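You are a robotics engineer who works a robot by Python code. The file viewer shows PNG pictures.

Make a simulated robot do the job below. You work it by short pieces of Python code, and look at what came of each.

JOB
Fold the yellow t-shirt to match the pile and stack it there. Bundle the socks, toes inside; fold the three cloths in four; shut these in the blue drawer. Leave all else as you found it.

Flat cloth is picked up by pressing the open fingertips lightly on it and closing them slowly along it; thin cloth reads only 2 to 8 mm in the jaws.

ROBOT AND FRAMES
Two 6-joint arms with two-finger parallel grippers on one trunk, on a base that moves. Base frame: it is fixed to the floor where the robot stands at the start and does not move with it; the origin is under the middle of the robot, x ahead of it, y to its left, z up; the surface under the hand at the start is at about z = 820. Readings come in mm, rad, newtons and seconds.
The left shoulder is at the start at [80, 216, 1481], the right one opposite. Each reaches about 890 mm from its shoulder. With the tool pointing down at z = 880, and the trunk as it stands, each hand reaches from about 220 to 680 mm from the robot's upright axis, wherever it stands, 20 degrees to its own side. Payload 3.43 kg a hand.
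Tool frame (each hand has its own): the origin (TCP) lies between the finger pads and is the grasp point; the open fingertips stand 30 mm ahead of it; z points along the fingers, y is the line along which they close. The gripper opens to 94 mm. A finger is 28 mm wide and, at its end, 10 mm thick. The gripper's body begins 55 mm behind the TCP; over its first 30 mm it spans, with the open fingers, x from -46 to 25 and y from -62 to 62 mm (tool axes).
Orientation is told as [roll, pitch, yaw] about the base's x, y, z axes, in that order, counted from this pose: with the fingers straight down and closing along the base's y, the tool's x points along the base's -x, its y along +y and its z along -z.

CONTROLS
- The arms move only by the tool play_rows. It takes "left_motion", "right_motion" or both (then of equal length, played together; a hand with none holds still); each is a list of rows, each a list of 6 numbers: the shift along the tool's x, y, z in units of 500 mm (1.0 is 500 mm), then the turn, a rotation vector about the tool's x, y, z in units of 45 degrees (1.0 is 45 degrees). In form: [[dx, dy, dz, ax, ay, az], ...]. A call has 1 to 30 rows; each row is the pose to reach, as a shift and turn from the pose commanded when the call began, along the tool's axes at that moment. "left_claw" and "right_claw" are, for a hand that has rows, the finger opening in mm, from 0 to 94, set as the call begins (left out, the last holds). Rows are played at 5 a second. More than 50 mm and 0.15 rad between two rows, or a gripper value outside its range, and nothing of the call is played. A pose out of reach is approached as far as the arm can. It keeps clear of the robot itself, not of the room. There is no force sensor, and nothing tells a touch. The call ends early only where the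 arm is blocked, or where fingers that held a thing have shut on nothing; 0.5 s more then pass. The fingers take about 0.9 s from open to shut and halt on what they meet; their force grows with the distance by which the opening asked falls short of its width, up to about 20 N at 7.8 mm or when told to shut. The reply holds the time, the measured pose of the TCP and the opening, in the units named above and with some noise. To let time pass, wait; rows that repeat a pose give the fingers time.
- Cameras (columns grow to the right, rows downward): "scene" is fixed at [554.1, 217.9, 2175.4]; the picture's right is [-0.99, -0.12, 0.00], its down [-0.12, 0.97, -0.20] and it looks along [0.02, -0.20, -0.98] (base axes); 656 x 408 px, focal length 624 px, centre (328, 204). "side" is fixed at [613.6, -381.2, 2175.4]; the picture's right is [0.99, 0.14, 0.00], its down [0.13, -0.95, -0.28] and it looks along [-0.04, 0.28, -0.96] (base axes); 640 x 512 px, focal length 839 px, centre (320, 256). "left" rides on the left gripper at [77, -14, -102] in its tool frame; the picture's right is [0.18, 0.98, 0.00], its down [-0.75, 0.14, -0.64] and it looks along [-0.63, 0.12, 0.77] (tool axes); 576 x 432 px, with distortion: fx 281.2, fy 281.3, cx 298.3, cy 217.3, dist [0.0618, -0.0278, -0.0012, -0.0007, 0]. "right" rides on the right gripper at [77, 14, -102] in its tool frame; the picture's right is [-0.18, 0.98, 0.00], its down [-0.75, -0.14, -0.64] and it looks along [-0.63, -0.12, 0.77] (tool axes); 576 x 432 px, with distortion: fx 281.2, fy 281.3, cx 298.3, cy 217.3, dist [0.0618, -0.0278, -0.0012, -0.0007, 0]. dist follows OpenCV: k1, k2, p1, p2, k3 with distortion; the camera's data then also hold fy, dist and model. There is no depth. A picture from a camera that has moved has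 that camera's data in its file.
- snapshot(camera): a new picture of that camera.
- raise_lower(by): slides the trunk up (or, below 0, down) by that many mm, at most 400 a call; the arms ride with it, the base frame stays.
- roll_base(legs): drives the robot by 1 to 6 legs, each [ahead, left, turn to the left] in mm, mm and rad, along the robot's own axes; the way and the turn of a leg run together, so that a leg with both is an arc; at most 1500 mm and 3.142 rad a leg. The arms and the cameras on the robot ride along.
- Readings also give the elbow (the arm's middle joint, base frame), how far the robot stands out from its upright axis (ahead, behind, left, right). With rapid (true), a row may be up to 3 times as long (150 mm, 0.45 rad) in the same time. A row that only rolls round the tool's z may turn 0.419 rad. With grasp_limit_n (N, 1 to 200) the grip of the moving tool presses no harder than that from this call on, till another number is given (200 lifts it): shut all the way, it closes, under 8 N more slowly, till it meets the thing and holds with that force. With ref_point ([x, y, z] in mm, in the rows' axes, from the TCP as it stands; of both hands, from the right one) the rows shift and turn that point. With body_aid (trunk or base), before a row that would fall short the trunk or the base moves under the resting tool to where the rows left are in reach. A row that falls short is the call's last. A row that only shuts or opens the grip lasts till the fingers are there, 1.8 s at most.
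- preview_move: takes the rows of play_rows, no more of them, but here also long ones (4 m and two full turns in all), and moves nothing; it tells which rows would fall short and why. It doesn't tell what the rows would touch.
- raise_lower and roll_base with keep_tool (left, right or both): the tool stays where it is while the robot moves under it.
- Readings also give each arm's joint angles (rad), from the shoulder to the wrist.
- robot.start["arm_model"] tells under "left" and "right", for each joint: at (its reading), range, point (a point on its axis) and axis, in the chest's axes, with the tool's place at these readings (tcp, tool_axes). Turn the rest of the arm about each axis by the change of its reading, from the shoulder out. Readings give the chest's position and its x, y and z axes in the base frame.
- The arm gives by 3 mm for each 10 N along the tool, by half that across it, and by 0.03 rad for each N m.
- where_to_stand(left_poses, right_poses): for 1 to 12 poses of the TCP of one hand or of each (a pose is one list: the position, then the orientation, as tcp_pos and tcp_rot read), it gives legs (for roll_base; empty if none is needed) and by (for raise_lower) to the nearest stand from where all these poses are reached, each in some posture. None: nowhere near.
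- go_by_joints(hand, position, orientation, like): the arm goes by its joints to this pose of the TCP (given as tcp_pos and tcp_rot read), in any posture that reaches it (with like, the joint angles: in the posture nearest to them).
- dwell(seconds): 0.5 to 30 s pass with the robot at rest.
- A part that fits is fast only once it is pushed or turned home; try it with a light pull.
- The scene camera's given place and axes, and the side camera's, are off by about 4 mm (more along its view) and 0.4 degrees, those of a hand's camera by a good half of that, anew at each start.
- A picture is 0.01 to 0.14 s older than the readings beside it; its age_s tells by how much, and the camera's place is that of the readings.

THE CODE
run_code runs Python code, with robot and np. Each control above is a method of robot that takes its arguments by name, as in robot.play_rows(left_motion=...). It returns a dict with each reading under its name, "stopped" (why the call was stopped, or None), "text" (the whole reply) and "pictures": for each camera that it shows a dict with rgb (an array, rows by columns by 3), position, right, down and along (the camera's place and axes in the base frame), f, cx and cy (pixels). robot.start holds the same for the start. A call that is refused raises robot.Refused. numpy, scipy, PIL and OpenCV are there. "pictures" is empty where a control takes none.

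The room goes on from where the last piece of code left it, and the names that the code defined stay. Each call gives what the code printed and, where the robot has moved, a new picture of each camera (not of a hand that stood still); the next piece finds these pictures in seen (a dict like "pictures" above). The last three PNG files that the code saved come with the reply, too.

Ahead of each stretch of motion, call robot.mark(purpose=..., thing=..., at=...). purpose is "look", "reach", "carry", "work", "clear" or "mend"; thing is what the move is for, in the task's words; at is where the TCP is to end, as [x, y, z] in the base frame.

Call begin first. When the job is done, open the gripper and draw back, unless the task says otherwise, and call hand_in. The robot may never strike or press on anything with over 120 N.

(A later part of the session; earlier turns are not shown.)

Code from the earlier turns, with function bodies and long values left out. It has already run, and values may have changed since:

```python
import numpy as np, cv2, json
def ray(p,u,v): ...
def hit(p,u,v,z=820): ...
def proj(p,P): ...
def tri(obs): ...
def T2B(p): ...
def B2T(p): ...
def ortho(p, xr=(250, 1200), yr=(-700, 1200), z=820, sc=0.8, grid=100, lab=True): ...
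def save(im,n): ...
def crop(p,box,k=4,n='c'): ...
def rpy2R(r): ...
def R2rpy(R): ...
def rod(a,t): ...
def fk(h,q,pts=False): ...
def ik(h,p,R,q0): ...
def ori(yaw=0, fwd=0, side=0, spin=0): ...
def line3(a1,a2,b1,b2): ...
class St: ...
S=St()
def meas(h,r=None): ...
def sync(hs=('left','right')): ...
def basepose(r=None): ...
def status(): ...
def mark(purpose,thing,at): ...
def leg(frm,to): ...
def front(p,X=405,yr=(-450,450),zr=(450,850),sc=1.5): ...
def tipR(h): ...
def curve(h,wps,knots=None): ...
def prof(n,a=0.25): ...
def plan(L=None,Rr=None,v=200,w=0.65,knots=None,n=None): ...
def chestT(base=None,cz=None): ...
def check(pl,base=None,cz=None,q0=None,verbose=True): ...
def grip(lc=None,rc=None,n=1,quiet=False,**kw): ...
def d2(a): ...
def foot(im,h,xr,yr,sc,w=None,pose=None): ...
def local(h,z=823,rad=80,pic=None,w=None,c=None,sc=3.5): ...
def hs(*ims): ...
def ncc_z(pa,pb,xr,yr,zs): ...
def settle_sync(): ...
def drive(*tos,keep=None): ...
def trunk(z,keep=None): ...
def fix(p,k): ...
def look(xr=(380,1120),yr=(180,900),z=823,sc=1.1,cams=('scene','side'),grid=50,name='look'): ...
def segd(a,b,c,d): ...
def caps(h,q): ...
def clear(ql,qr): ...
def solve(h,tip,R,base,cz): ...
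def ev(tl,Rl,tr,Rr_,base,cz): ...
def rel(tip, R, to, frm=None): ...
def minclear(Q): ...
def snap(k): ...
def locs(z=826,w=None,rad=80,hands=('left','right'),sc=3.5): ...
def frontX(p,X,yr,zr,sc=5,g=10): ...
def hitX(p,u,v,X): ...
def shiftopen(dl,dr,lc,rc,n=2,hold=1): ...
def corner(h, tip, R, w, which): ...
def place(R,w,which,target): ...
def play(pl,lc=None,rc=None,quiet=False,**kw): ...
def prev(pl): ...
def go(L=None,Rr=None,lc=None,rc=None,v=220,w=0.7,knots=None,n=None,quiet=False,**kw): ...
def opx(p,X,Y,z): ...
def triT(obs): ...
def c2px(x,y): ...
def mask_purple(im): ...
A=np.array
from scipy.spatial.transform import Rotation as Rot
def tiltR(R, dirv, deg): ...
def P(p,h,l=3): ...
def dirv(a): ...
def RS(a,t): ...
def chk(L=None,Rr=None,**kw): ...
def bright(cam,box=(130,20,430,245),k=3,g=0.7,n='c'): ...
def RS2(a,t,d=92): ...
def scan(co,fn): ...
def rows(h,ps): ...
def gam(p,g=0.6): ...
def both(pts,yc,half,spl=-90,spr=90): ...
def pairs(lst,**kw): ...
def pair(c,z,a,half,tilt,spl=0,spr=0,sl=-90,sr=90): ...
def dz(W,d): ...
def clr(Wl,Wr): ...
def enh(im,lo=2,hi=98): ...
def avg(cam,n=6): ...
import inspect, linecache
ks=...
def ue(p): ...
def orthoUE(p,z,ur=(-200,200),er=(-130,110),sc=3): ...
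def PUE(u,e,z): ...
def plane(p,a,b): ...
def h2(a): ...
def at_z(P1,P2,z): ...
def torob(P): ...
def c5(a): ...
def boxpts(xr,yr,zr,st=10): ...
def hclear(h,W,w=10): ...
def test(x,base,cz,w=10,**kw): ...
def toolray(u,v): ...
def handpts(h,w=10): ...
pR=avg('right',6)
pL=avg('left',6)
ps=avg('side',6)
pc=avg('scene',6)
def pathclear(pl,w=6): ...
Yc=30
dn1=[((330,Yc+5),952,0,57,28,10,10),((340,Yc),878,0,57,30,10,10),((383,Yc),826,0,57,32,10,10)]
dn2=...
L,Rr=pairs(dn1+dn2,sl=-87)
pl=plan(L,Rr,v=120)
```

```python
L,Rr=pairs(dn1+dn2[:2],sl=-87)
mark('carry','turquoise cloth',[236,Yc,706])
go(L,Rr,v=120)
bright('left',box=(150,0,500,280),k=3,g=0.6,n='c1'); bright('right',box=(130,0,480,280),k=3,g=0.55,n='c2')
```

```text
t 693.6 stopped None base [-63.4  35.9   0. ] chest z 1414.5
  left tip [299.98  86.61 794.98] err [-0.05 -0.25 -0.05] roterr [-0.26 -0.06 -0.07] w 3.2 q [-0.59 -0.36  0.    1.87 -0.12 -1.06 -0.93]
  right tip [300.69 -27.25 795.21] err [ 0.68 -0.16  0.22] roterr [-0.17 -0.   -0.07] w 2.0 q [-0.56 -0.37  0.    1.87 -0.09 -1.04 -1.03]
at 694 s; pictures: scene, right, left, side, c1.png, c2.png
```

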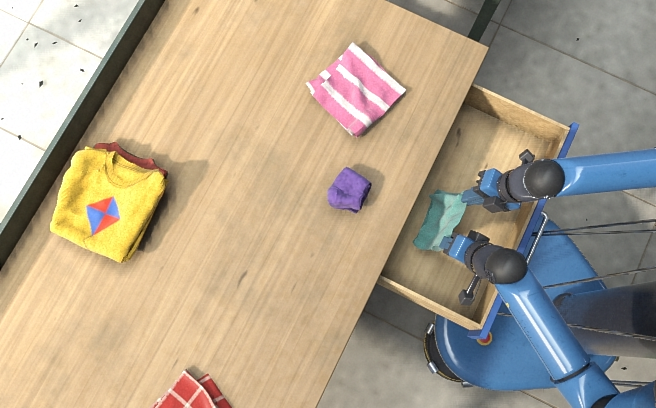

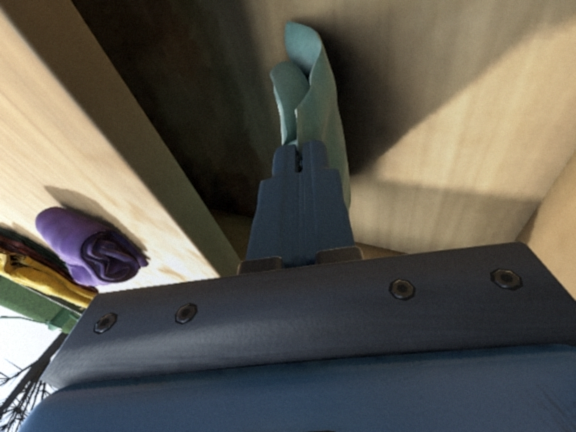

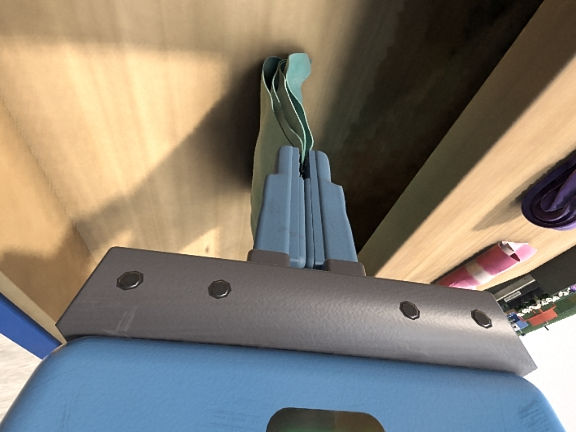

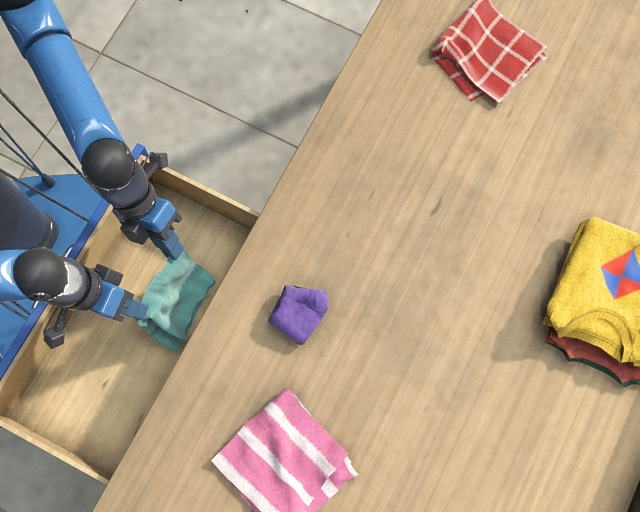

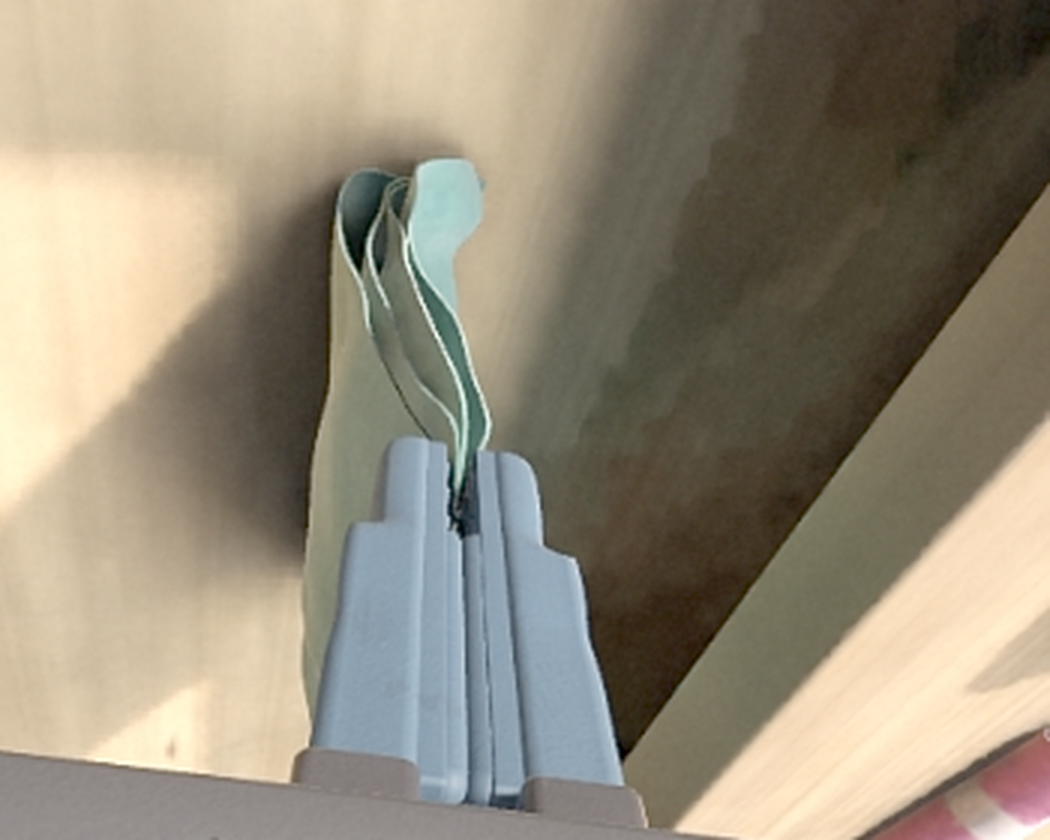

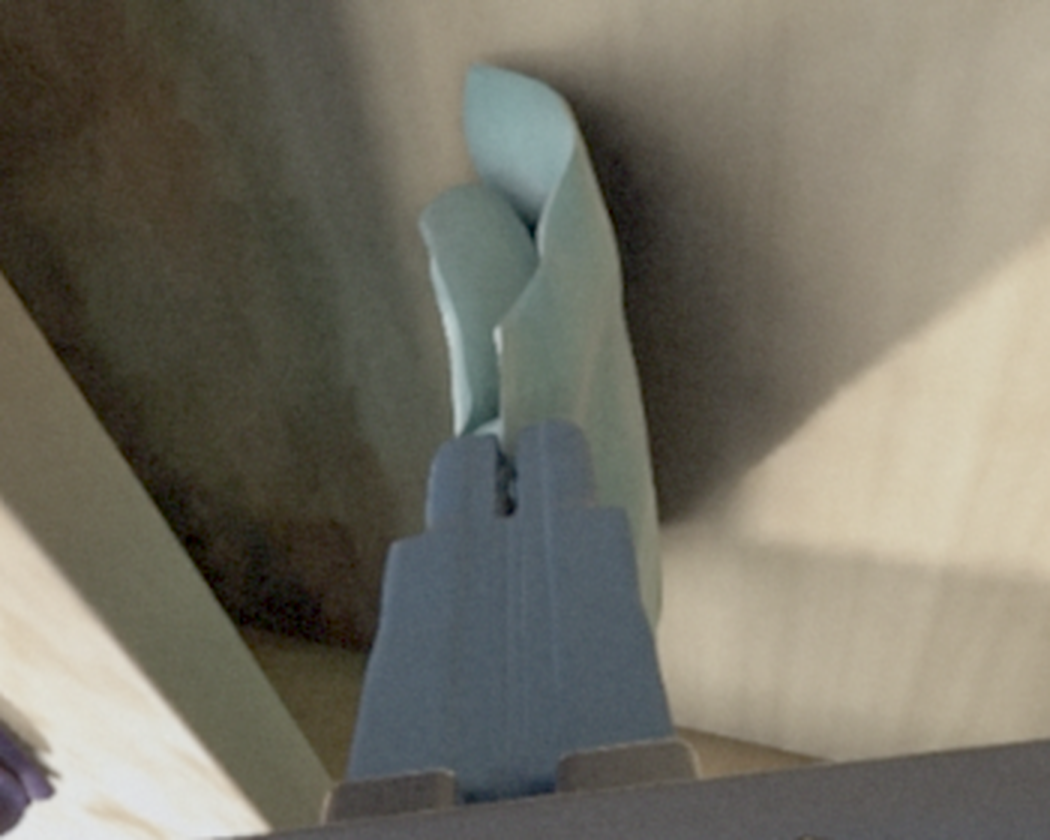

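```python
pR=avg('right',6); pL=avg('left',6); ps=avg('side',6); pc=avg('scene',6)
print('near fold corner',triT([(pR,288,22),(ps,176,351)]),np.round(B2T(hit(pR,288,22,664))))
print('far fold corner',triT([(pR,271,72),(ps,183,345)]))
print('open',[np.round(B2T(hit(pL,u,v,z))) for u,v,z in [(275,57,664),(311,61,664),(305,54,668)]],triT([(pL,311,61),(ps,215,281)]))
crop(ps,(120,230,240,365),7,'c3'); crop(pc,(400,175,490,265),8,'c4')
for x in [((222,30),712,0,57,8,7,10),((218,30),716,0,57,10,7,10),((215,30),722,0,57,14,7,10),((225,30),705,0,57,2,7,10)]:
    Wl,Wr=pair(*x,sl=-87); print(x,hclear('left',Wl,24),hclear('right',Wr,24))
```

```text
near fold corner (array([356.14, -52.41, 669.35]), array([2.2, 2.2])) [359. -53. 664.]
far fold corner (array([365.96, -34.18, 696.44]), array([3.4, 3.4]))
open [array([333.,  87., 664.]), array([367.,  86., 664.]), array([358.,  93., 668.])] (array([357.15,  93.87, 681.48]), array([0.4, 0.4]))
((222, 30), 712, 0, 57, 8, 7, 10) (15, 'body', 'front') (14, 'body', 'fin')
((218, 30), 716, 0, 57, 10, 7, 10) (10, 'body', 'front') (10, 'body', 'front')
((215, 30), 722, 0, 57, 14, 7, 10) (8, 'body', 'front') (6, 'body', 'front')
((225, 30), 705, 0, 57, 2, 7, 10) (20, 'body', 'fin') (19, 'body', 'fin')
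at 694 s; pictures: c3.png, c4.png
```

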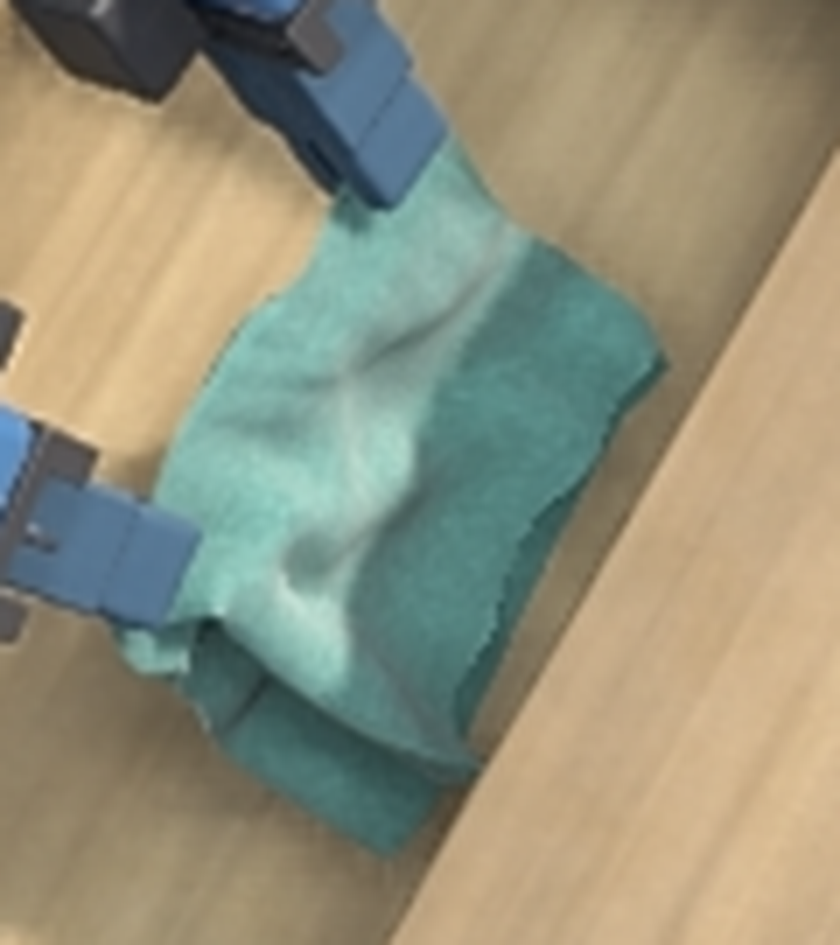

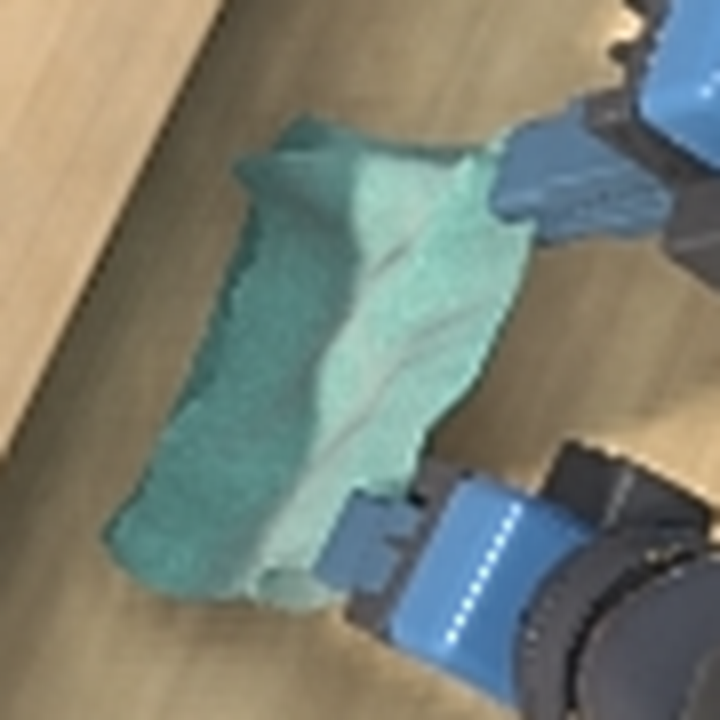

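```python
dn3=[((262,Yc),768,0,57,19,8,10),((236,Yc),730,0,57,13,7,10),((227,Yc),697,0,57,8,7,10)]
L,Rr=pairs(dn3,sl=-87)
chk(L,Rr,v=90); pl=plan(L,Rr,v=90); pc_=pathclear(pl,20); print(pc_)
assert min(v[0][0][0] for v in pc_.values())>=6
go(L,Rr,v=90)
bright('left',box=(200,30,530,280),k=3,g=0.7,n='c1'); bright('right',box=(80,30,410,280),k=3,g=0.65,n='c2')
crop(avg('side',4),(100,230,240,370),6,'c3')
```

```text
left n 9 maxerr 0.0 bad [] 
   qmin [-0.68 -0.37  0.    1.56 -0.12 -1.11 -0.9 ] qmax [-0.61 -0.29  0.    1.86  0.01 -1.07 -0.83] maxstep 0.06
right n 9 maxerr 0.0 bad [] 
   qmin [-0.59 -0.4   0.    1.58 -0.07 -1.07 -1.06] qmax [-0.55 -0.32  0.    1.87  0.09 -1.05 -1.  ] maxstep 0.06
True (7, (np.float64(49.456800898307975), 'body', 'body'))
{'left': [((8, 'body', 'fin'), 8), ((10, 'body', 'fin'), 7), ((20, 'body', 'fin'), 6)], 'right': [((9, 'body', 'fin'), 8), ((10, 'body', 'fin'), 7), ((19, 'body', 'fin'), 6)]}
t 695.8 stopped None base [-63.4  35.9   0. ] chest z 1414.6
  left tip [226.91  87.02 697.1 ] err [ 0.01 -0.    0.11] roterr [ 0.06  0.18 -0.11] w 3.2 q [-0.64 -0.3   0.    1.57  0.02 -1.09 -0.89]
  right tip [227.26 -26.89 696.97] err [ 0.18  0.03 -0.06] roterr [ 0.13 -0.18  0.17] w 2.0 q [-0.57 -0.33  0.    1.58  0.08 -1.04 -1.04]
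at 696 s; pictures: scene, right, left, side, c1.png, c2.png, c3.png
```

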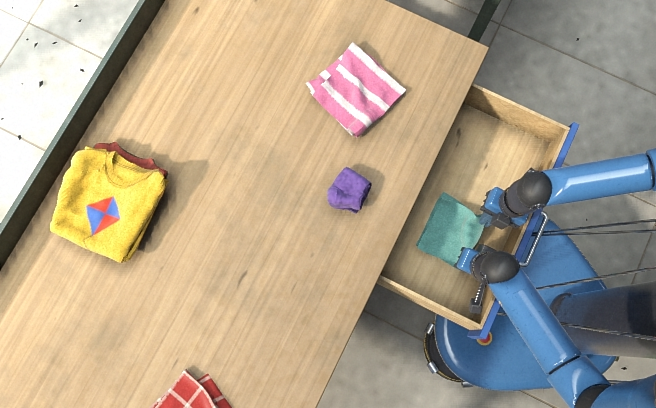

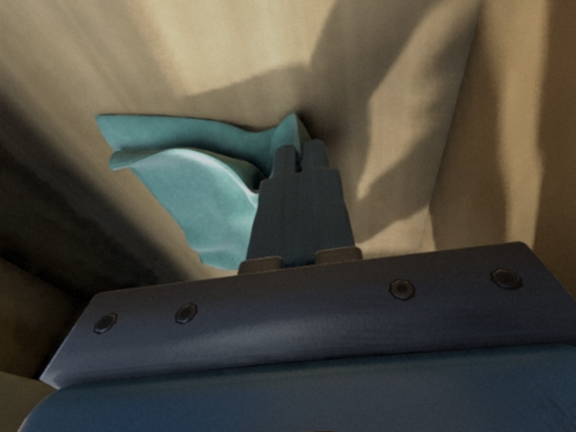

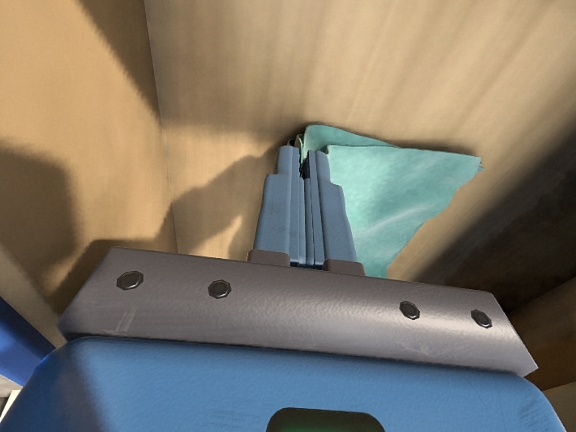

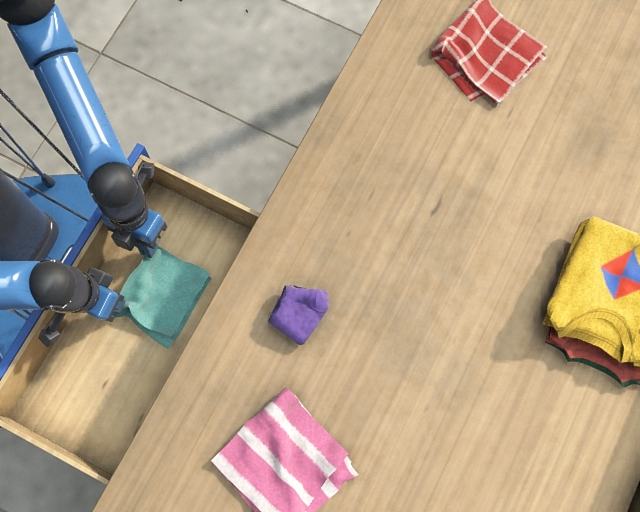

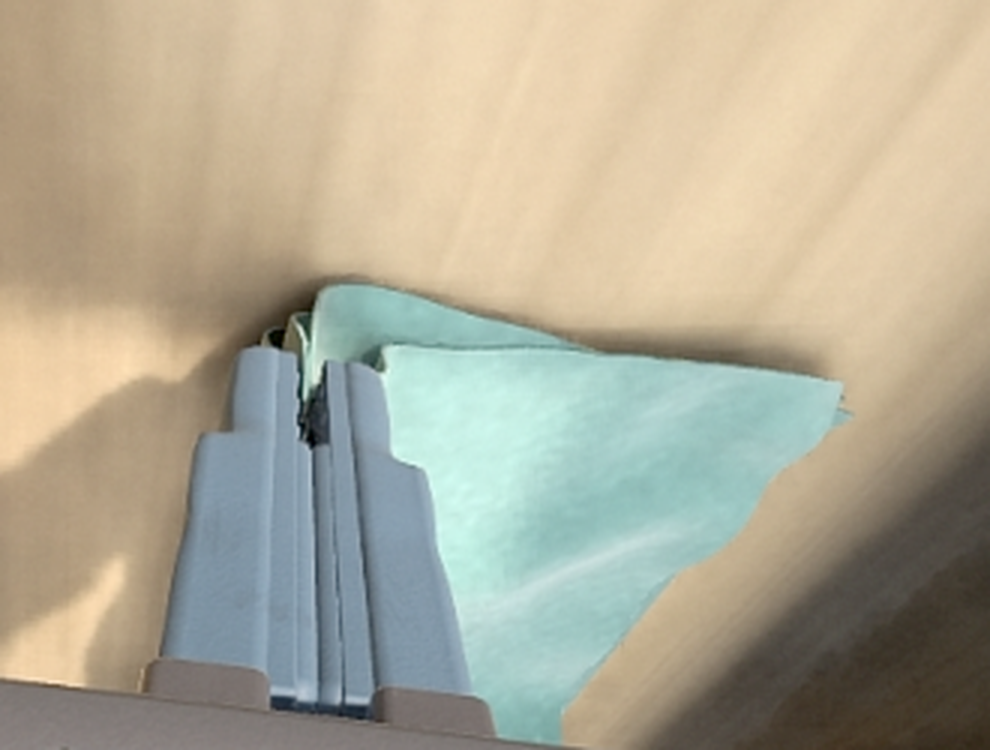

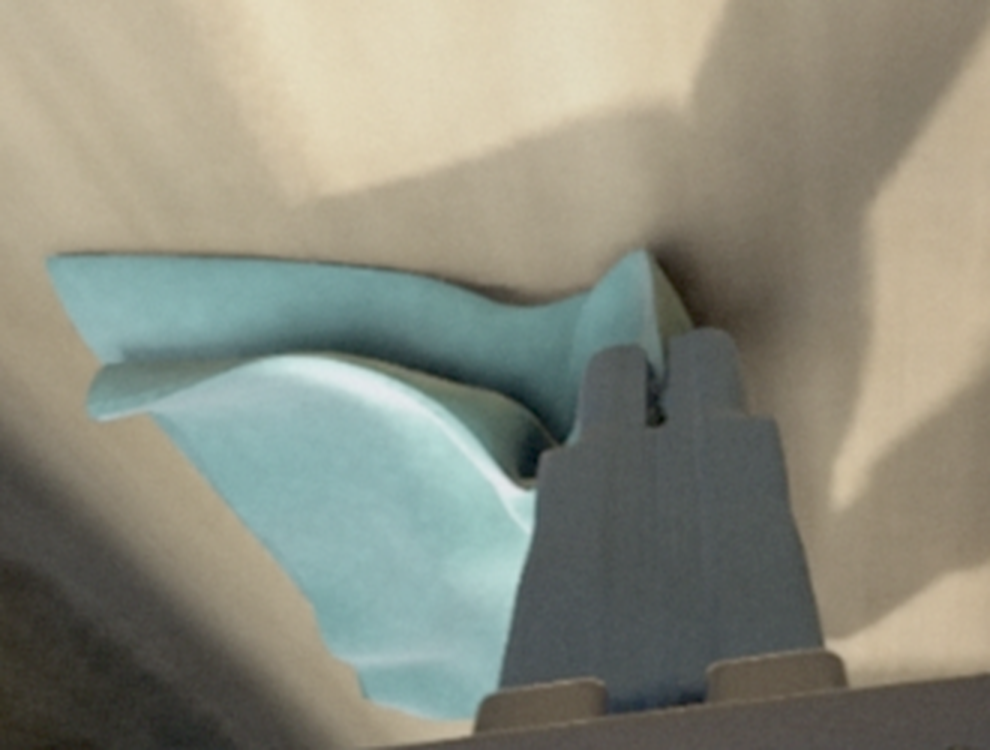

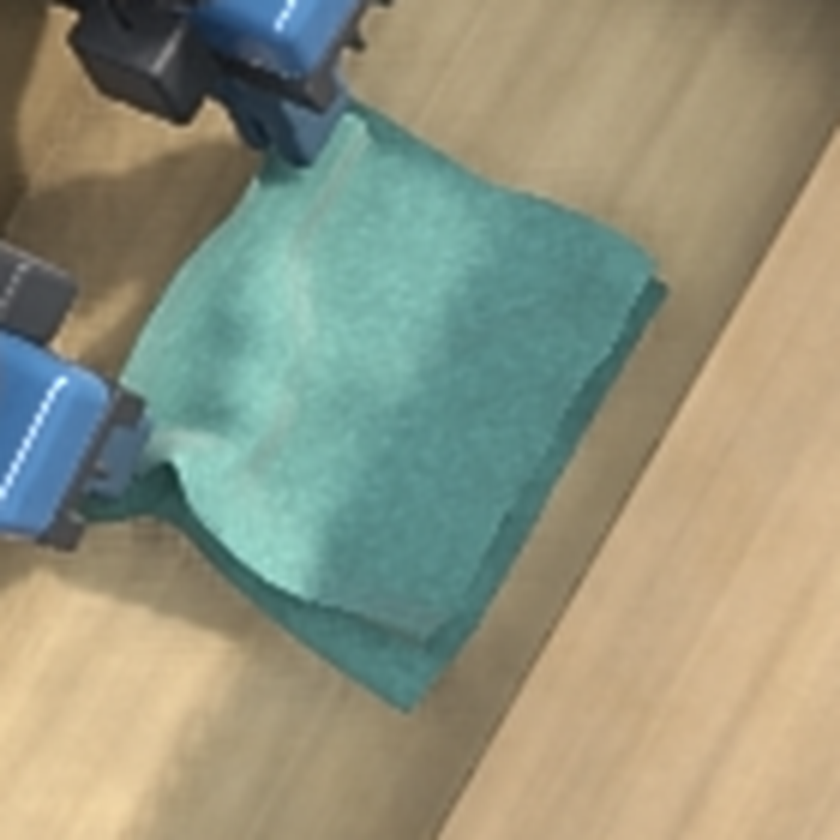

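```python
L,Rr=pairs([((221,Yc),706,0,57,6,7,10),((209,Yc),713,0,57,6,7,10)],sl=-87)
pl=plan(L,Rr,v=50); pc_=pathclear(pl,20); print(pc_)
assert min(v[0][0][0] for v in pc_.values())>=6
go(L,Rr,v=50,quiet=True)
mark('clear','turquoise cloth',[215,Yc,860])
grip(18,18,quiet=True)
L,Rr=pairs([((202,Yc),738,0,57,6,7,10),((212,Yc),790,0,60,8,7,10),((240,Yc),870,0,66,10,7,10)],sl=-87)
pl=plan(L,Rr,v=160); pc_=pathclear(pl,20); print(pc_)
assert min(v[0][0][0] for v in pc_.values())>=6
go(L,Rr,v=160)
bright('left',box=(150,20,480,280),k=3,g=0.7,n='c1'); bright('right',box=(100,20,430,280),k=3,g=0.65,n='c2')
crop(avg('side',4),(100,230,240,370),6,'c3')
```

```text
{'left': [((9, 'body', 'front'), 2), ((10, 'body', 'fin'), 0), ((12, 'body', 'front'), 1)], 'right': [((8, 'body', 'front'), 2), ((9, 'body', 'fin'), 0), ((12, 'body', 'front'), 1)]}
{'left': [((12, 'fing', 'fin'), 0), ((14, 'fing', 'fin'), 1), ((31, 'fing', 'fin'), 2)], 'right': [((13, 'fing', 'fin'), 0), ((15, 'fing', 'fin'), 1), ((32, 'fing', 'fin'), 2)]}
t 699.7 stopped None base [-63.4  35.9   0. ] chest z 1414.5
  left tip [239.93  95.49 870.18] err [-0.11 -0.51  0.18] roterr [ 0.02 -0.09 -0.16] w 18.0 q [-0.6  -0.37  0.    2.17  0.   -1.59 -0.93]
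  right tip [240.59 -35.93 870.38] err [0.64 0.14 0.4 ] roterr [-0.17  0.06  0.15] w 18.0 q [-0.53 -0.4   0.    2.19  0.06 -1.55 -1.06]
at 700 s; pictures: scene, right, left, side, c1.png, c2.png, c3.png
```

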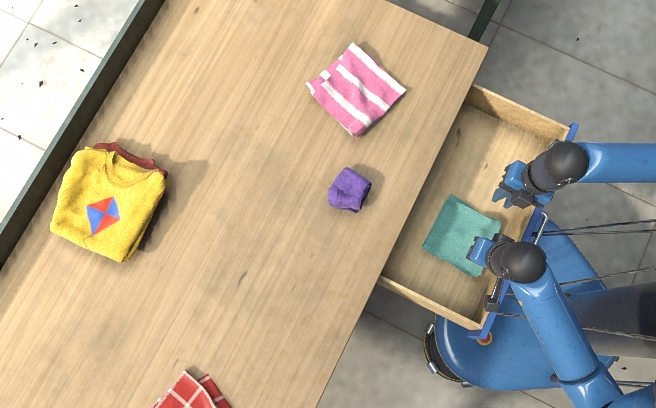

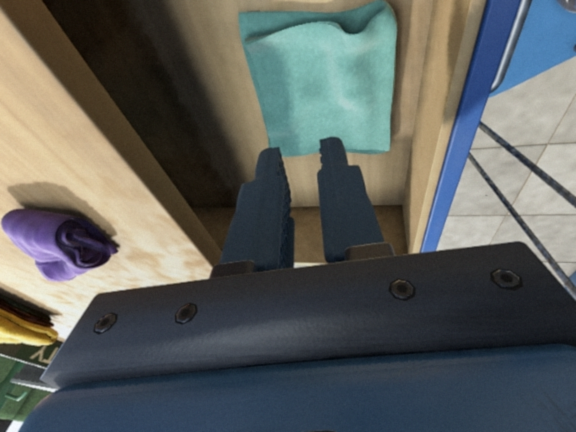

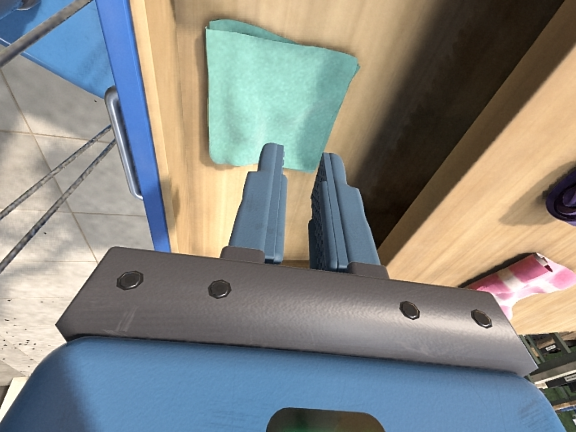

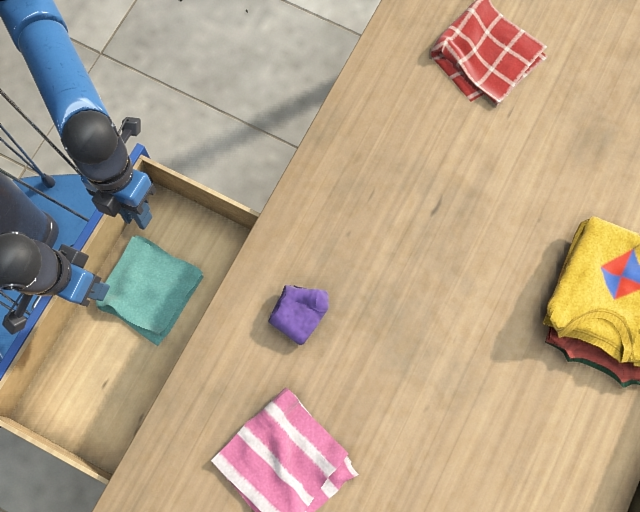

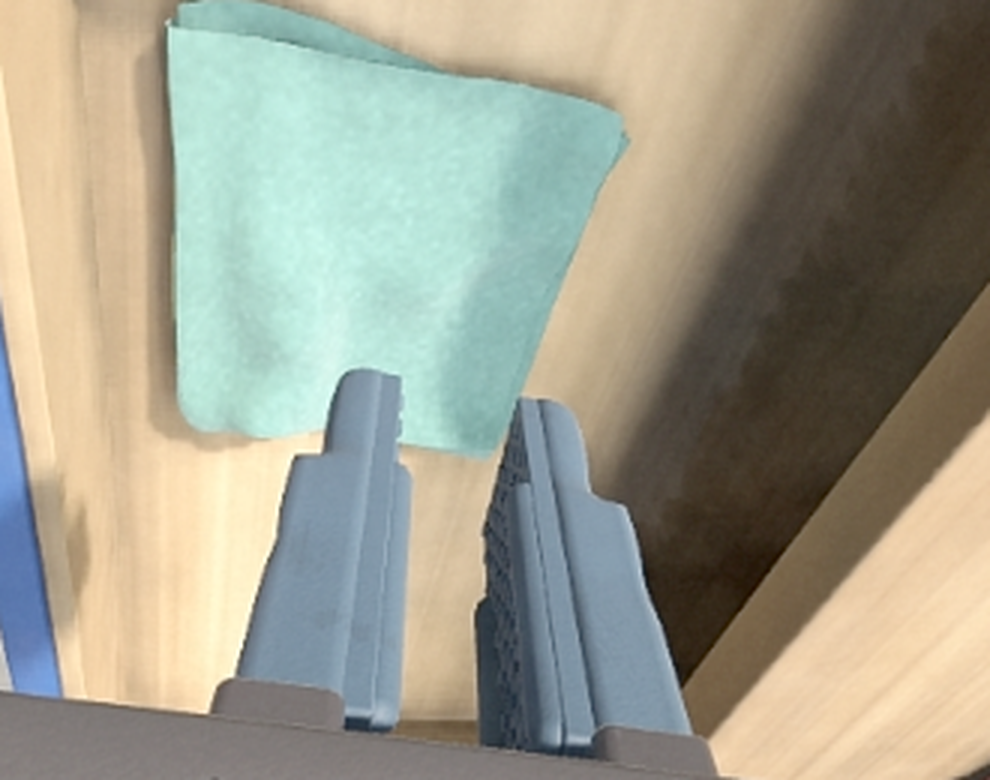

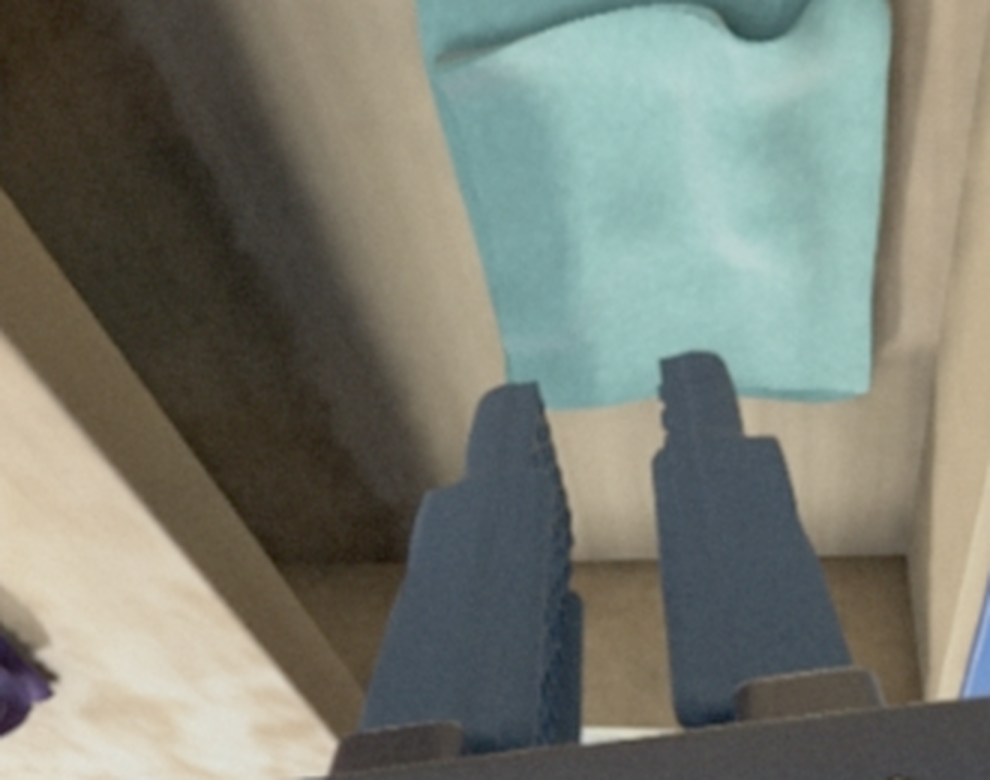

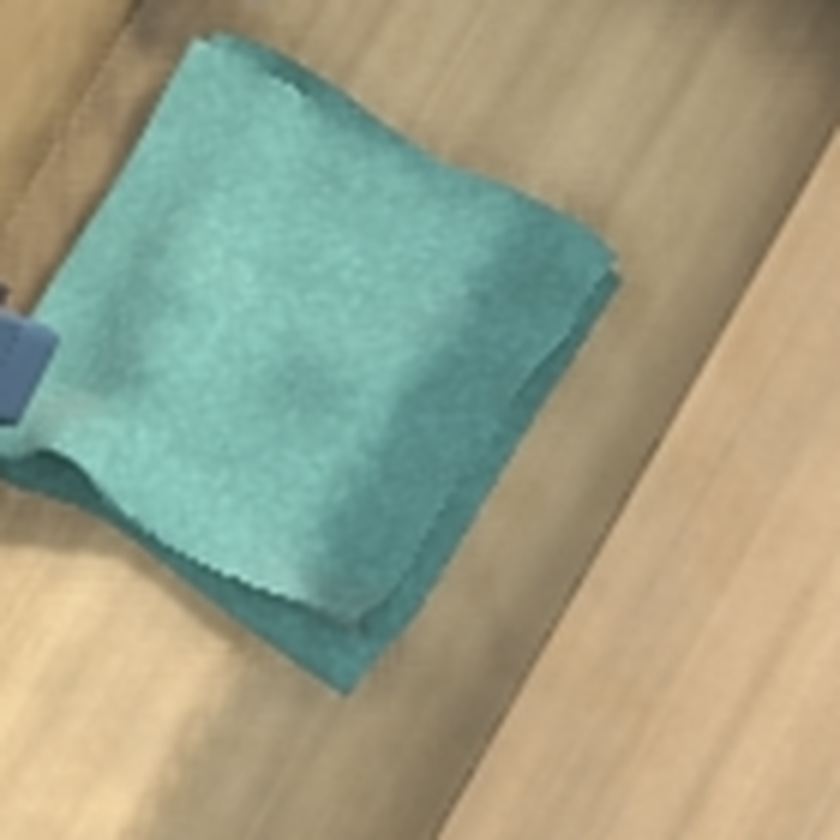

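```python
pc=avg('scene',10); ps=avg('side',10)
save(hs(ortho(pc,(490,770),(-280,0),828,2.6,20),ortho(ps,(490,770),(-280,0),828,2.6,20)),'o')
pL=avg('left',6); crop(pL,(450,235,576,335),8,'c1')
save(hs(ortho(pc,(130,420),(-310,240),668,1.2,50),ortho(ps,(130,420),(-310,240),668,1.2,50)),'o2')
```

```text
at 700 s; pictures: o.png, c1.png, o2.png
```

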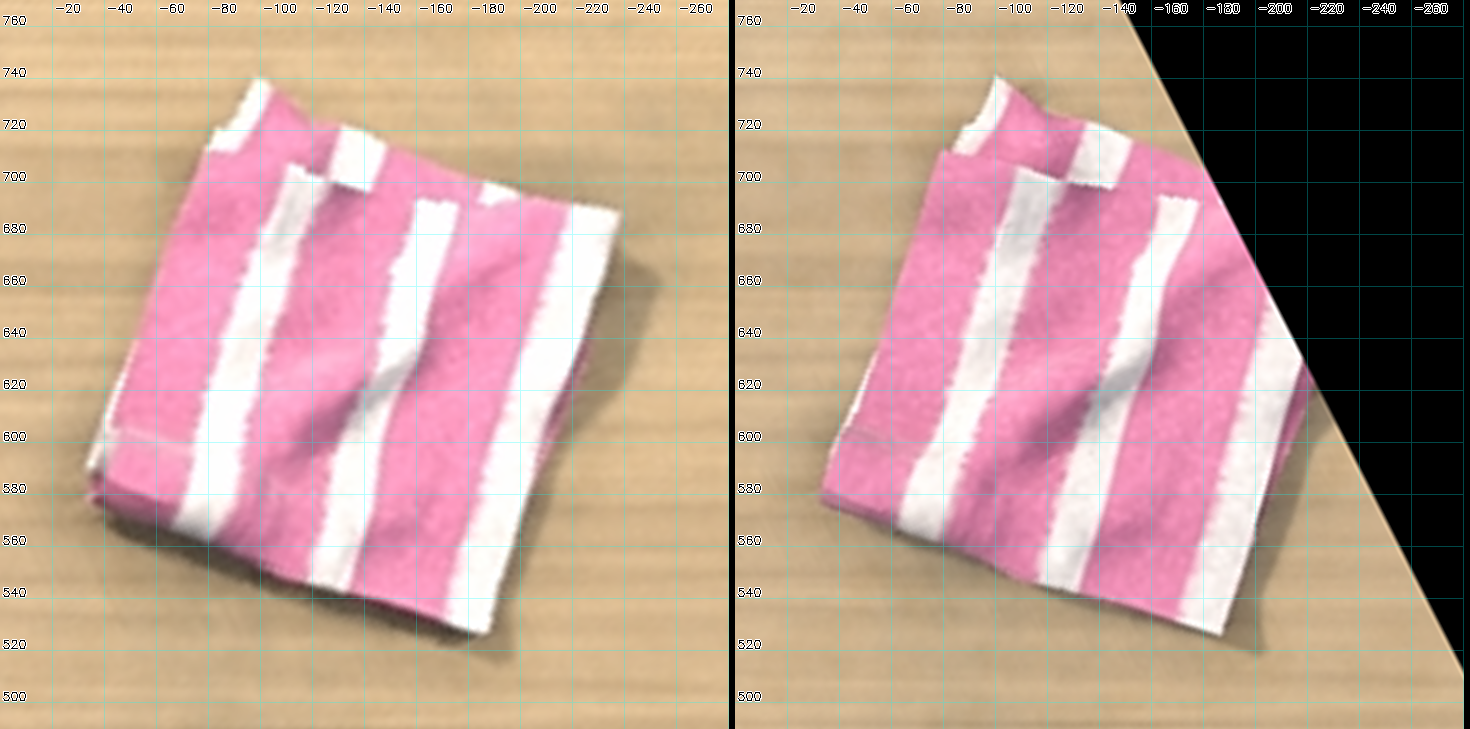

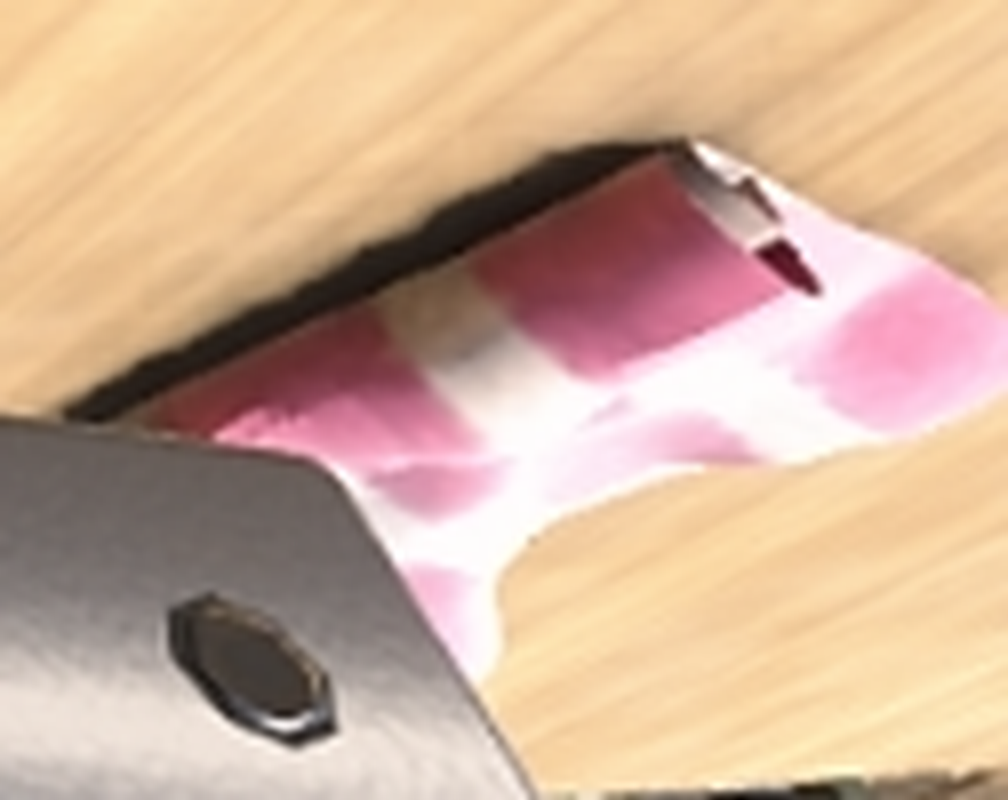

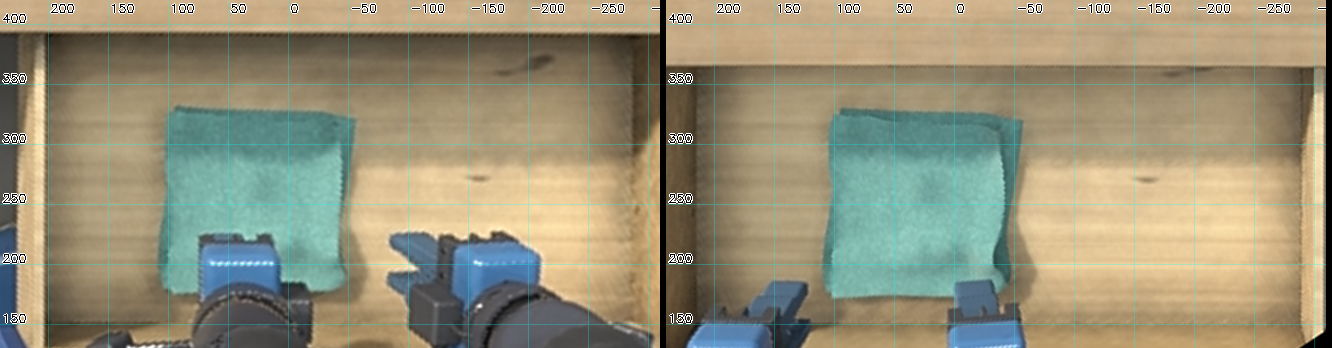

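```python
STR=[(A([227,120,250.]),A([85,19,1000.])),(A([223,120,250.]),A([60,125,1000.])),(A([150,-155,250.]),A([35,-121,1000.])),(A([150,-155,250.]),A([-34,-150,1000.]))]
def strutclear(base,dx=0):
    Rz=Rot.from_euler('z',base[2],degrees=True).as_matrix(); best=(1e9,)
    obs=dict(handle=((85+dx,126+dx),(-111,41),(690,702)),panel=((126+dx,420),(-312,243),(630,781)))
    for i,(a,b) in enumerate(STR):
        P=(a+(b-a)*np.linspace(0,1,200)[:,None])@Rz.T+A([base[0],base[1],0])
        for on,bx in obs.items():
            lo=A([r[0] for r in bx]); hi=A([r[1] for r in bx]); d=np.linalg.norm(np.maximum(np.maximum(lo-P,P-hi),0),axis=1).min()
            if d<best[0]: best=(round(d-3),i,on)
    return best
poses=[((561,-114),823,-18,57,14,8,8),((561,-114),865,-18,57,14,8,8),((520,-125),1000,-8,57,24,8,8),((335,-150),965,0,57,28,8,8),((383,-150),826,0,57,32,8,8),((209,-150),713,0,57,6,8,8),((235,-150),870,0,62,10,8,8)]
for base in [(-63,36,0),(-63,58,-20),(-63,62,-25),(-72,-40,0),(-72,0,-8)]:
    print(base,strutclear(base))
    for x in poses:
        Wl,Wr=pair(*x); e,c,ql,qr=ev(*Wl,*Wr,base,1414.5); print('   ',x[:3],'err %.0f clr %.0f'%(e,c),np.round(ql[[0,1,3,5]],2),np.round(qr[[0,1,3,5]],2))
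```

```text
(-63, 36, 0) (30, 0, 'panel')
    ((561, -114), 823, -18) err 2 clr 50 [-0.47  0.91  0.22 -0.86] [ 0.01  0.31  1.28 -1.31]
    ((561, -114), 865, -18) err 0 clr 50 [-0.47  0.74  0.69 -1.17] [ 0.01  0.3   1.42 -1.45]
    ((520, -125), 1000, -8) err 0 clr 50 [-0.58  0.48  1.53 -1.57] [ 0.05  0.21  1.94 -1.73]
    ((335, -150), 965, 0) err 0 clr 50 [-0.98  0.11  1.94 -1.64] [ 0.28 -0.33  2.37 -1.6 ]
    ((383, -150), 826, 0) err 0 clr 50 [-0.91  0.11  1.46 -1.13] [ 0.24 -0.29  1.87 -1.09]
    ((209, -150), 713, 0) err 0 clr 50 [-1.08  0.05  1.29 -1.16] [ 0.34 -0.43  1.71 -1.24]
    ((235, -150), 870, 0) err 0 clr 60 [-1.05  0.    1.83 -1.62] [ 0.35 -0.46  2.23 -1.65]
(-63, 58, -20) (12, 1, 'panel')
    ((561, -114), 823, -18) err 0 clr 50 [-0.15  0.47  1.03 -1.23] [-0.33  0.6   0.82 -1.14]
    ((561, -114), 865, -18) err 0 clr 50 [-0.15  0.45  1.19 -1.38] [-0.33  0.56  1.01 -1.3 ]
    ((520, -125), 1000, -8) err 0 clr 50 [-0.28  0.31  1.8  -1.68] [-0.29  0.41  1.65 -1.63]
    ((335, -150), 965, 0) err 0 clr 50 [-0.78 -0.02  2.09 -1.7 ] [-0.12 -0.1   2.18 -1.62]
    ((383, -150), 826, 0) err 0 clr 50 [-0.69 -0.04  1.64 -1.2 ] [-0.14 -0.07  1.68 -1.09]
    ((209, -150), 713, 0) err 0 clr 50 [-0.9  -0.08  1.43 -1.18] [-0.08 -0.23  1.57 -1.28]
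    ((235, -150), 870, 0) err 0 clr 60 [-0.86 -0.12  1.96 -1.65] [-0.07 -0.24  2.07 -1.7 ]
(-63, 62, -25) (7, 1, 'panel')
    ((561, -114), 823, -18) err 0 clr 50 [-0.06  0.41  1.13 -1.27] [-0.41  0.71  0.62 -1.05]
    ((561, -114), 865, -18) err 0 clr 50 [-0.06  0.4   1.28 -1.41] [-0.41  0.64  0.87 -1.24]
    ((520, -125), 1000, -8) err 0 clr 50 [-0.19  0.26  1.87 -1.7 ] [-0.37  0.46  1.56 -1.6 ]
    ((335, -150), 965, 0) err 0 clr 50 [-0.72 -0.06  2.13 -1.71] [-0.2  -0.05  2.12 -1.62]
    ((383, -150), 826, 0) err 0 clr 50 [-0.62 -0.08  1.68 -1.21] [-0.23 -0.02  1.62 -1.09]
    ((209, -150), 713, 0) err 0 clr 50 [-0.85 -0.12  1.47 -1.19] [-0.17 -0.17  1.52 -1.29]
    ((235, -150), 870, 0) err 0 clr 60 [-0.81 -0.16  2.   -1.65] [-0.16 -0.18  2.02 -1.7 ]
(-72, -40, 0) (10, 0, 'handle')
    ((561, -114), 823, -18) err 0 clr 50 [-0.34  0.69  0.64 -1.09] [-0.15  0.35  1.21 -1.28]
    ((561, -114), 865, -18) err 0 clr 50 [-0.34  0.63  0.88 -1.27] [-0.15  0.35  1.35 -1.42]
    ((520, -125), 1000, -8) err 0 clr 50 [-0.43  0.4   1.65 -1.62] [-0.13  0.24  1.9  -1.7 ]
    ((335, -150), 965, 0) err 0 clr 50 [-0.82 -0.03  2.1  -1.62] [-0.07 -0.33  2.37 -1.54]
    ((383, -150), 826, 0) err 0 clr 50 [-0.75 -0.03  1.63 -1.1 ] [-0.06 -0.28  1.87 -1.02]
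    ((209, -150), 713, 0) err 0 clr 50 [-0.93 -0.12  1.47 -1.17] [-0.09 -0.43  1.71 -1.17]
    ((235, -150), 870, 0) err 0 clr 60 [-0.89 -0.15  1.99 -1.62] [-0.06 -0.47  2.23 -1.58]
(-72, 0, -8) (3, 0, 'handle')
    ((561, -114), 823, -18) err 0 clr 50 [-0.27  0.6   0.81 -1.16] [-0.22  0.45  1.07 -1.24]
    ((561, -114), 865, -18) err 0 clr 50 [-0.27  0.56  1.01 -1.32] [-0.22  0.43  1.22 -1.38]
    ((520, -125), 1000, -8) err 0 clr 50 [-0.37  0.37  1.71 -1.64] [-0.19  0.31  1.8  -1.67]
    ((335, -150), 965, 0) err 0 clr 50 [-0.81 -0.03  2.1  -1.65] [-0.08 -0.23  2.3  -1.58]
    ((383, -150), 826, 0) err 0 clr 50 [-0.73 -0.03  1.63 -1.14] [-0.09 -0.2   1.8  -1.05]
    ((209, -150), 713, 0) err 0 clr 50 [-0.92 -0.1   1.45 -1.18] [-0.07 -0.35  1.66 -1.22]
    ((235, -150), 870, 0) err 0 clr 60 [-0.88 -0.14  1.98 -1.63] [-0.05 -0.38  2.17 -1.63]
at 700 s; pictures: none, as the robot has not moved
```

```python
for base in [(-68,52,-13),(-68,50,-15)]:
    print(base,strutclear(base))
    for x in poses:
        Wl,Wr=pair(*x); e,c,ql,qr=ev(*Wl,*Wr,base,1414.5); print('   ',x[:3],'err %.0f clr %.0f'%(e,c),np.round(ql[[0,1,3,5]],2),np.round(qr[[0,1,3,5]],2))
print([ (j['range']) for j in robot.start['arm_model']['left']['joints']] if 'joints' in robot.start['arm_model']['left'] else robot.start['arm_model']['left'].keys())
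n=0
for k in ks:
    src=''.join(linecache.getlines(k))
    if 'grasp_limit_n=7.8' in src and n<4: n+=1; print('#####',k); print(src[:900])
for t in S.log[-14:-9]: print(t[:420],'\n--')
```

```text
(-68, 52, -13) (24, 0, 'panel')
    ((561, -114), 823, -18) err 0 clr 50 [-0.26  0.59  0.82 -1.15] [-0.22  0.5   0.98 -1.21]
    ((561, -114), 865, -18) err 0 clr 50 [-0.26  0.56  1.01 -1.31] [-0.22  0.48  1.15 -1.35]
    ((520, -125), 1000, -8) err 0 clr 50 [-0.39  0.38  1.69 -1.64] [-0.17  0.35  1.74 -1.66]
    ((335, -150), 965, 0) err 0 clr 50 [-0.84  0.04  2.02 -1.68] [ 0.01 -0.17  2.24 -1.62]
    ((383, -150), 826, 0) err 0 clr 50 [-0.76  0.03  1.57 -1.17] [-0.02 -0.14  1.74 -1.09]
    ((209, -150), 713, 0) err 0 clr 50 [-0.95 -0.02  1.37 -1.18] [ 0.05 -0.29  1.61 -1.27]
    ((235, -150), 870, 0) err 0 clr 60 [-0.92 -0.07  1.91 -1.64] [ 0.06 -0.31  2.12 -1.69]
(-68, 50, -15) (23, 0, 'panel')
    ((561, -114), 823, -18) err 0 clr 50 [-0.22  0.55  0.89 -1.18] [-0.26  0.53  0.93 -1.19]
    ((561, -114), 865, -18) err 0 clr 50 [-0.22  0.53  1.07 -1.33] [-0.26  0.51  1.1  -1.34]
    ((520, -125), 1000, -8) err 0 clr 50 [-0.35  0.36  1.73 -1.65] [-0.21  0.37  1.71 -1.65]
    ((335, -150), 965, 0) err 0 clr 50 [-0.81  0.01  2.05 -1.68] [-0.04 -0.15  2.22 -1.62]
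    ((383, -150), 826, 0) err 0 clr 50 [-0.73  0.    1.59 -1.18] [-0.07 -0.12  1.72 -1.09]
    ((209, -150), 713, 0) err 0 clr 50 [-0.93 -0.05  1.39 -1.18] [-0.   -0.27  1.6  -1.27]
    ((235, -150), 870, 0) err 0 clr 60 [-0.89 -0.09  1.93 -1.64] [ 0.   -0.29  2.11 -1.69]
dict_keys(['at', 'range', 'point', 'axis', 'slides', 'tcp', 'tool_axes'])
##### code45

mark('work','yellow t-shirt',[832,297,857])
r=grip(0,0,n=1,grasp_limit_n=7.8)

##### code62

mark('mend','yellow t-shirt',tgt-30*RC[:,2])
r=go(None,[(tgt+[1,1,0],RC)],v=60,quiet=True); crop(snap('right'),(140,40,440,280),3,'c1')
r=grip(None,0,grasp_limit_n=7.8); crop(snap('right'),(140,40,440,280),3,'c2')

##### code66

r=trunk(1329.8-44); sync()
r=go(None,[(tg+[2,3,0],RC2)],n=1,quiet=True)
r=grip(None,0,grasp_limit_n=7.8); look(xr=(850,1150),yr=(180,480),sc=2.5,z=858)

##### code70

r=grip(None,0,grasp_limit_n=7.8); crop(snap('right'),(180,40,420,220),4,'c2'); look(xr=(850,1150),yr=(180,480),sc=2.5,z=858)

clock: 665.6
left_tcp_pos: [998.3, 719.8, 898.7]
left_tcp_rot: [0.005, 0.002, -2.536]
left_grip_width: 23.6
left_joint angles: [-0.014, 0.155, 0.0, 1.662, 0.002, -1.812, -2.183]
left_elbow: [700.0, 830.0, 1062.0]
right_tcp_pos: [876.0, 637.5, 852.5]
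right_tcp_rot: [0.002, -0.089, 0.606]
right_grip_width: 7.2
right_joint angles: [-0.752, 0.199, 0.0, 1.456, 0.019, -1.569, -0.192]
right_elbow: [569.0, 498.0, 1067.0]
rig 
--
clock: 667.4
left_tcp_pos: [966.6, 697.6, 852.5]
left_tcp_rot: [0.005, 0.003, -2.536]
left_grip_width: 39.6
left_joint angles: [-0.096, 0.089, 0.0, 1.599, 0.0, -1.682, -2.101]
left_elbow: [676.0, 833.0, 1057.0]
right_tcp_pos: [873.1, 635.6, 853.6]
right_tcp_rot: [-0.002, -0.174, 0.607]
right_grip_width: 5.2
right_joint angles: [-0.744, 0.141, 0.0, 1.527, 0.033, -1.497, -0.202]
right_elbow: [550.0, 489.0, 1061.0]
left 
--
clock: 670.6
left_tcp_pos: [966.9, 697.0, 852.4]
left_tcp_rot: [0.002, 0.005, -2.534]
left_grip_width: 2.4
left_joint angles: [-0.099, 0.093, 0.0, 1.595, -0.003, -1.682, -2.098]
left_elbow: [676.0, 832.0, 1057.0]
right_tcp_pos: [873.2, 635.6, 853.5]
right_tcp_rot: [-0.002, -0.173, 0.607]
right_grip_width: 5.2
right_joint angles: [-0.744, 0.141, 0.0, 1.527, 0.033, -1.499, -0.201]
right_elbow: [550.0, 489.0, 1061.0]
le 
--
clock: 671.4
left_tcp_pos: [967.2, 697.2, 852.5]
left_tcp_rot: [0.002, 0.003, -2.534]
left_grip_width: 41.6
left_joint angles: [-0.098, 0.094, 0.0, 1.593, -0.002, -1.684, -2.1]
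left_elbow: [677.0, 832.0, 1057.0]
right_tcp_pos: [873.2, 635.6, 853.5]
right_tcp_rot: [-0.002, -0.173, 0.607]
right_grip_width: 5.2
right_joint angles: [-0.744, 0.141, 0.0, 1.527, 0.033, -1.499, -0.201]
right_elbow: [550.0, 489.0, 1061.0]
lef 
--
clock: 672.6
left_tcp_pos: [979.9, 707.2, 863.5]
left_tcp_rot: [-0.002, -0.312, -2.464]
left_grip_width: 42.4
left_joint angles: [0.068, 0.211, 0.0, 1.445, 0.26, -1.838, -2.149]
left_elbow: [721.0, 832.0, 1068.0]
right_tcp_pos: [873.4, 635.5, 853.5]
right_tcp_rot: [-0.002, -0.173, 0.607]
right_grip_width: 5.2
right_joint angles: [-0.744, 0.141, 0.0, 1.529, 0.033, -1.499, -0.201]
right_elbow: [550.0, 489.0, 1061.0]
le 
--
at 700 s; pictures: none, as the robot has not moved
```

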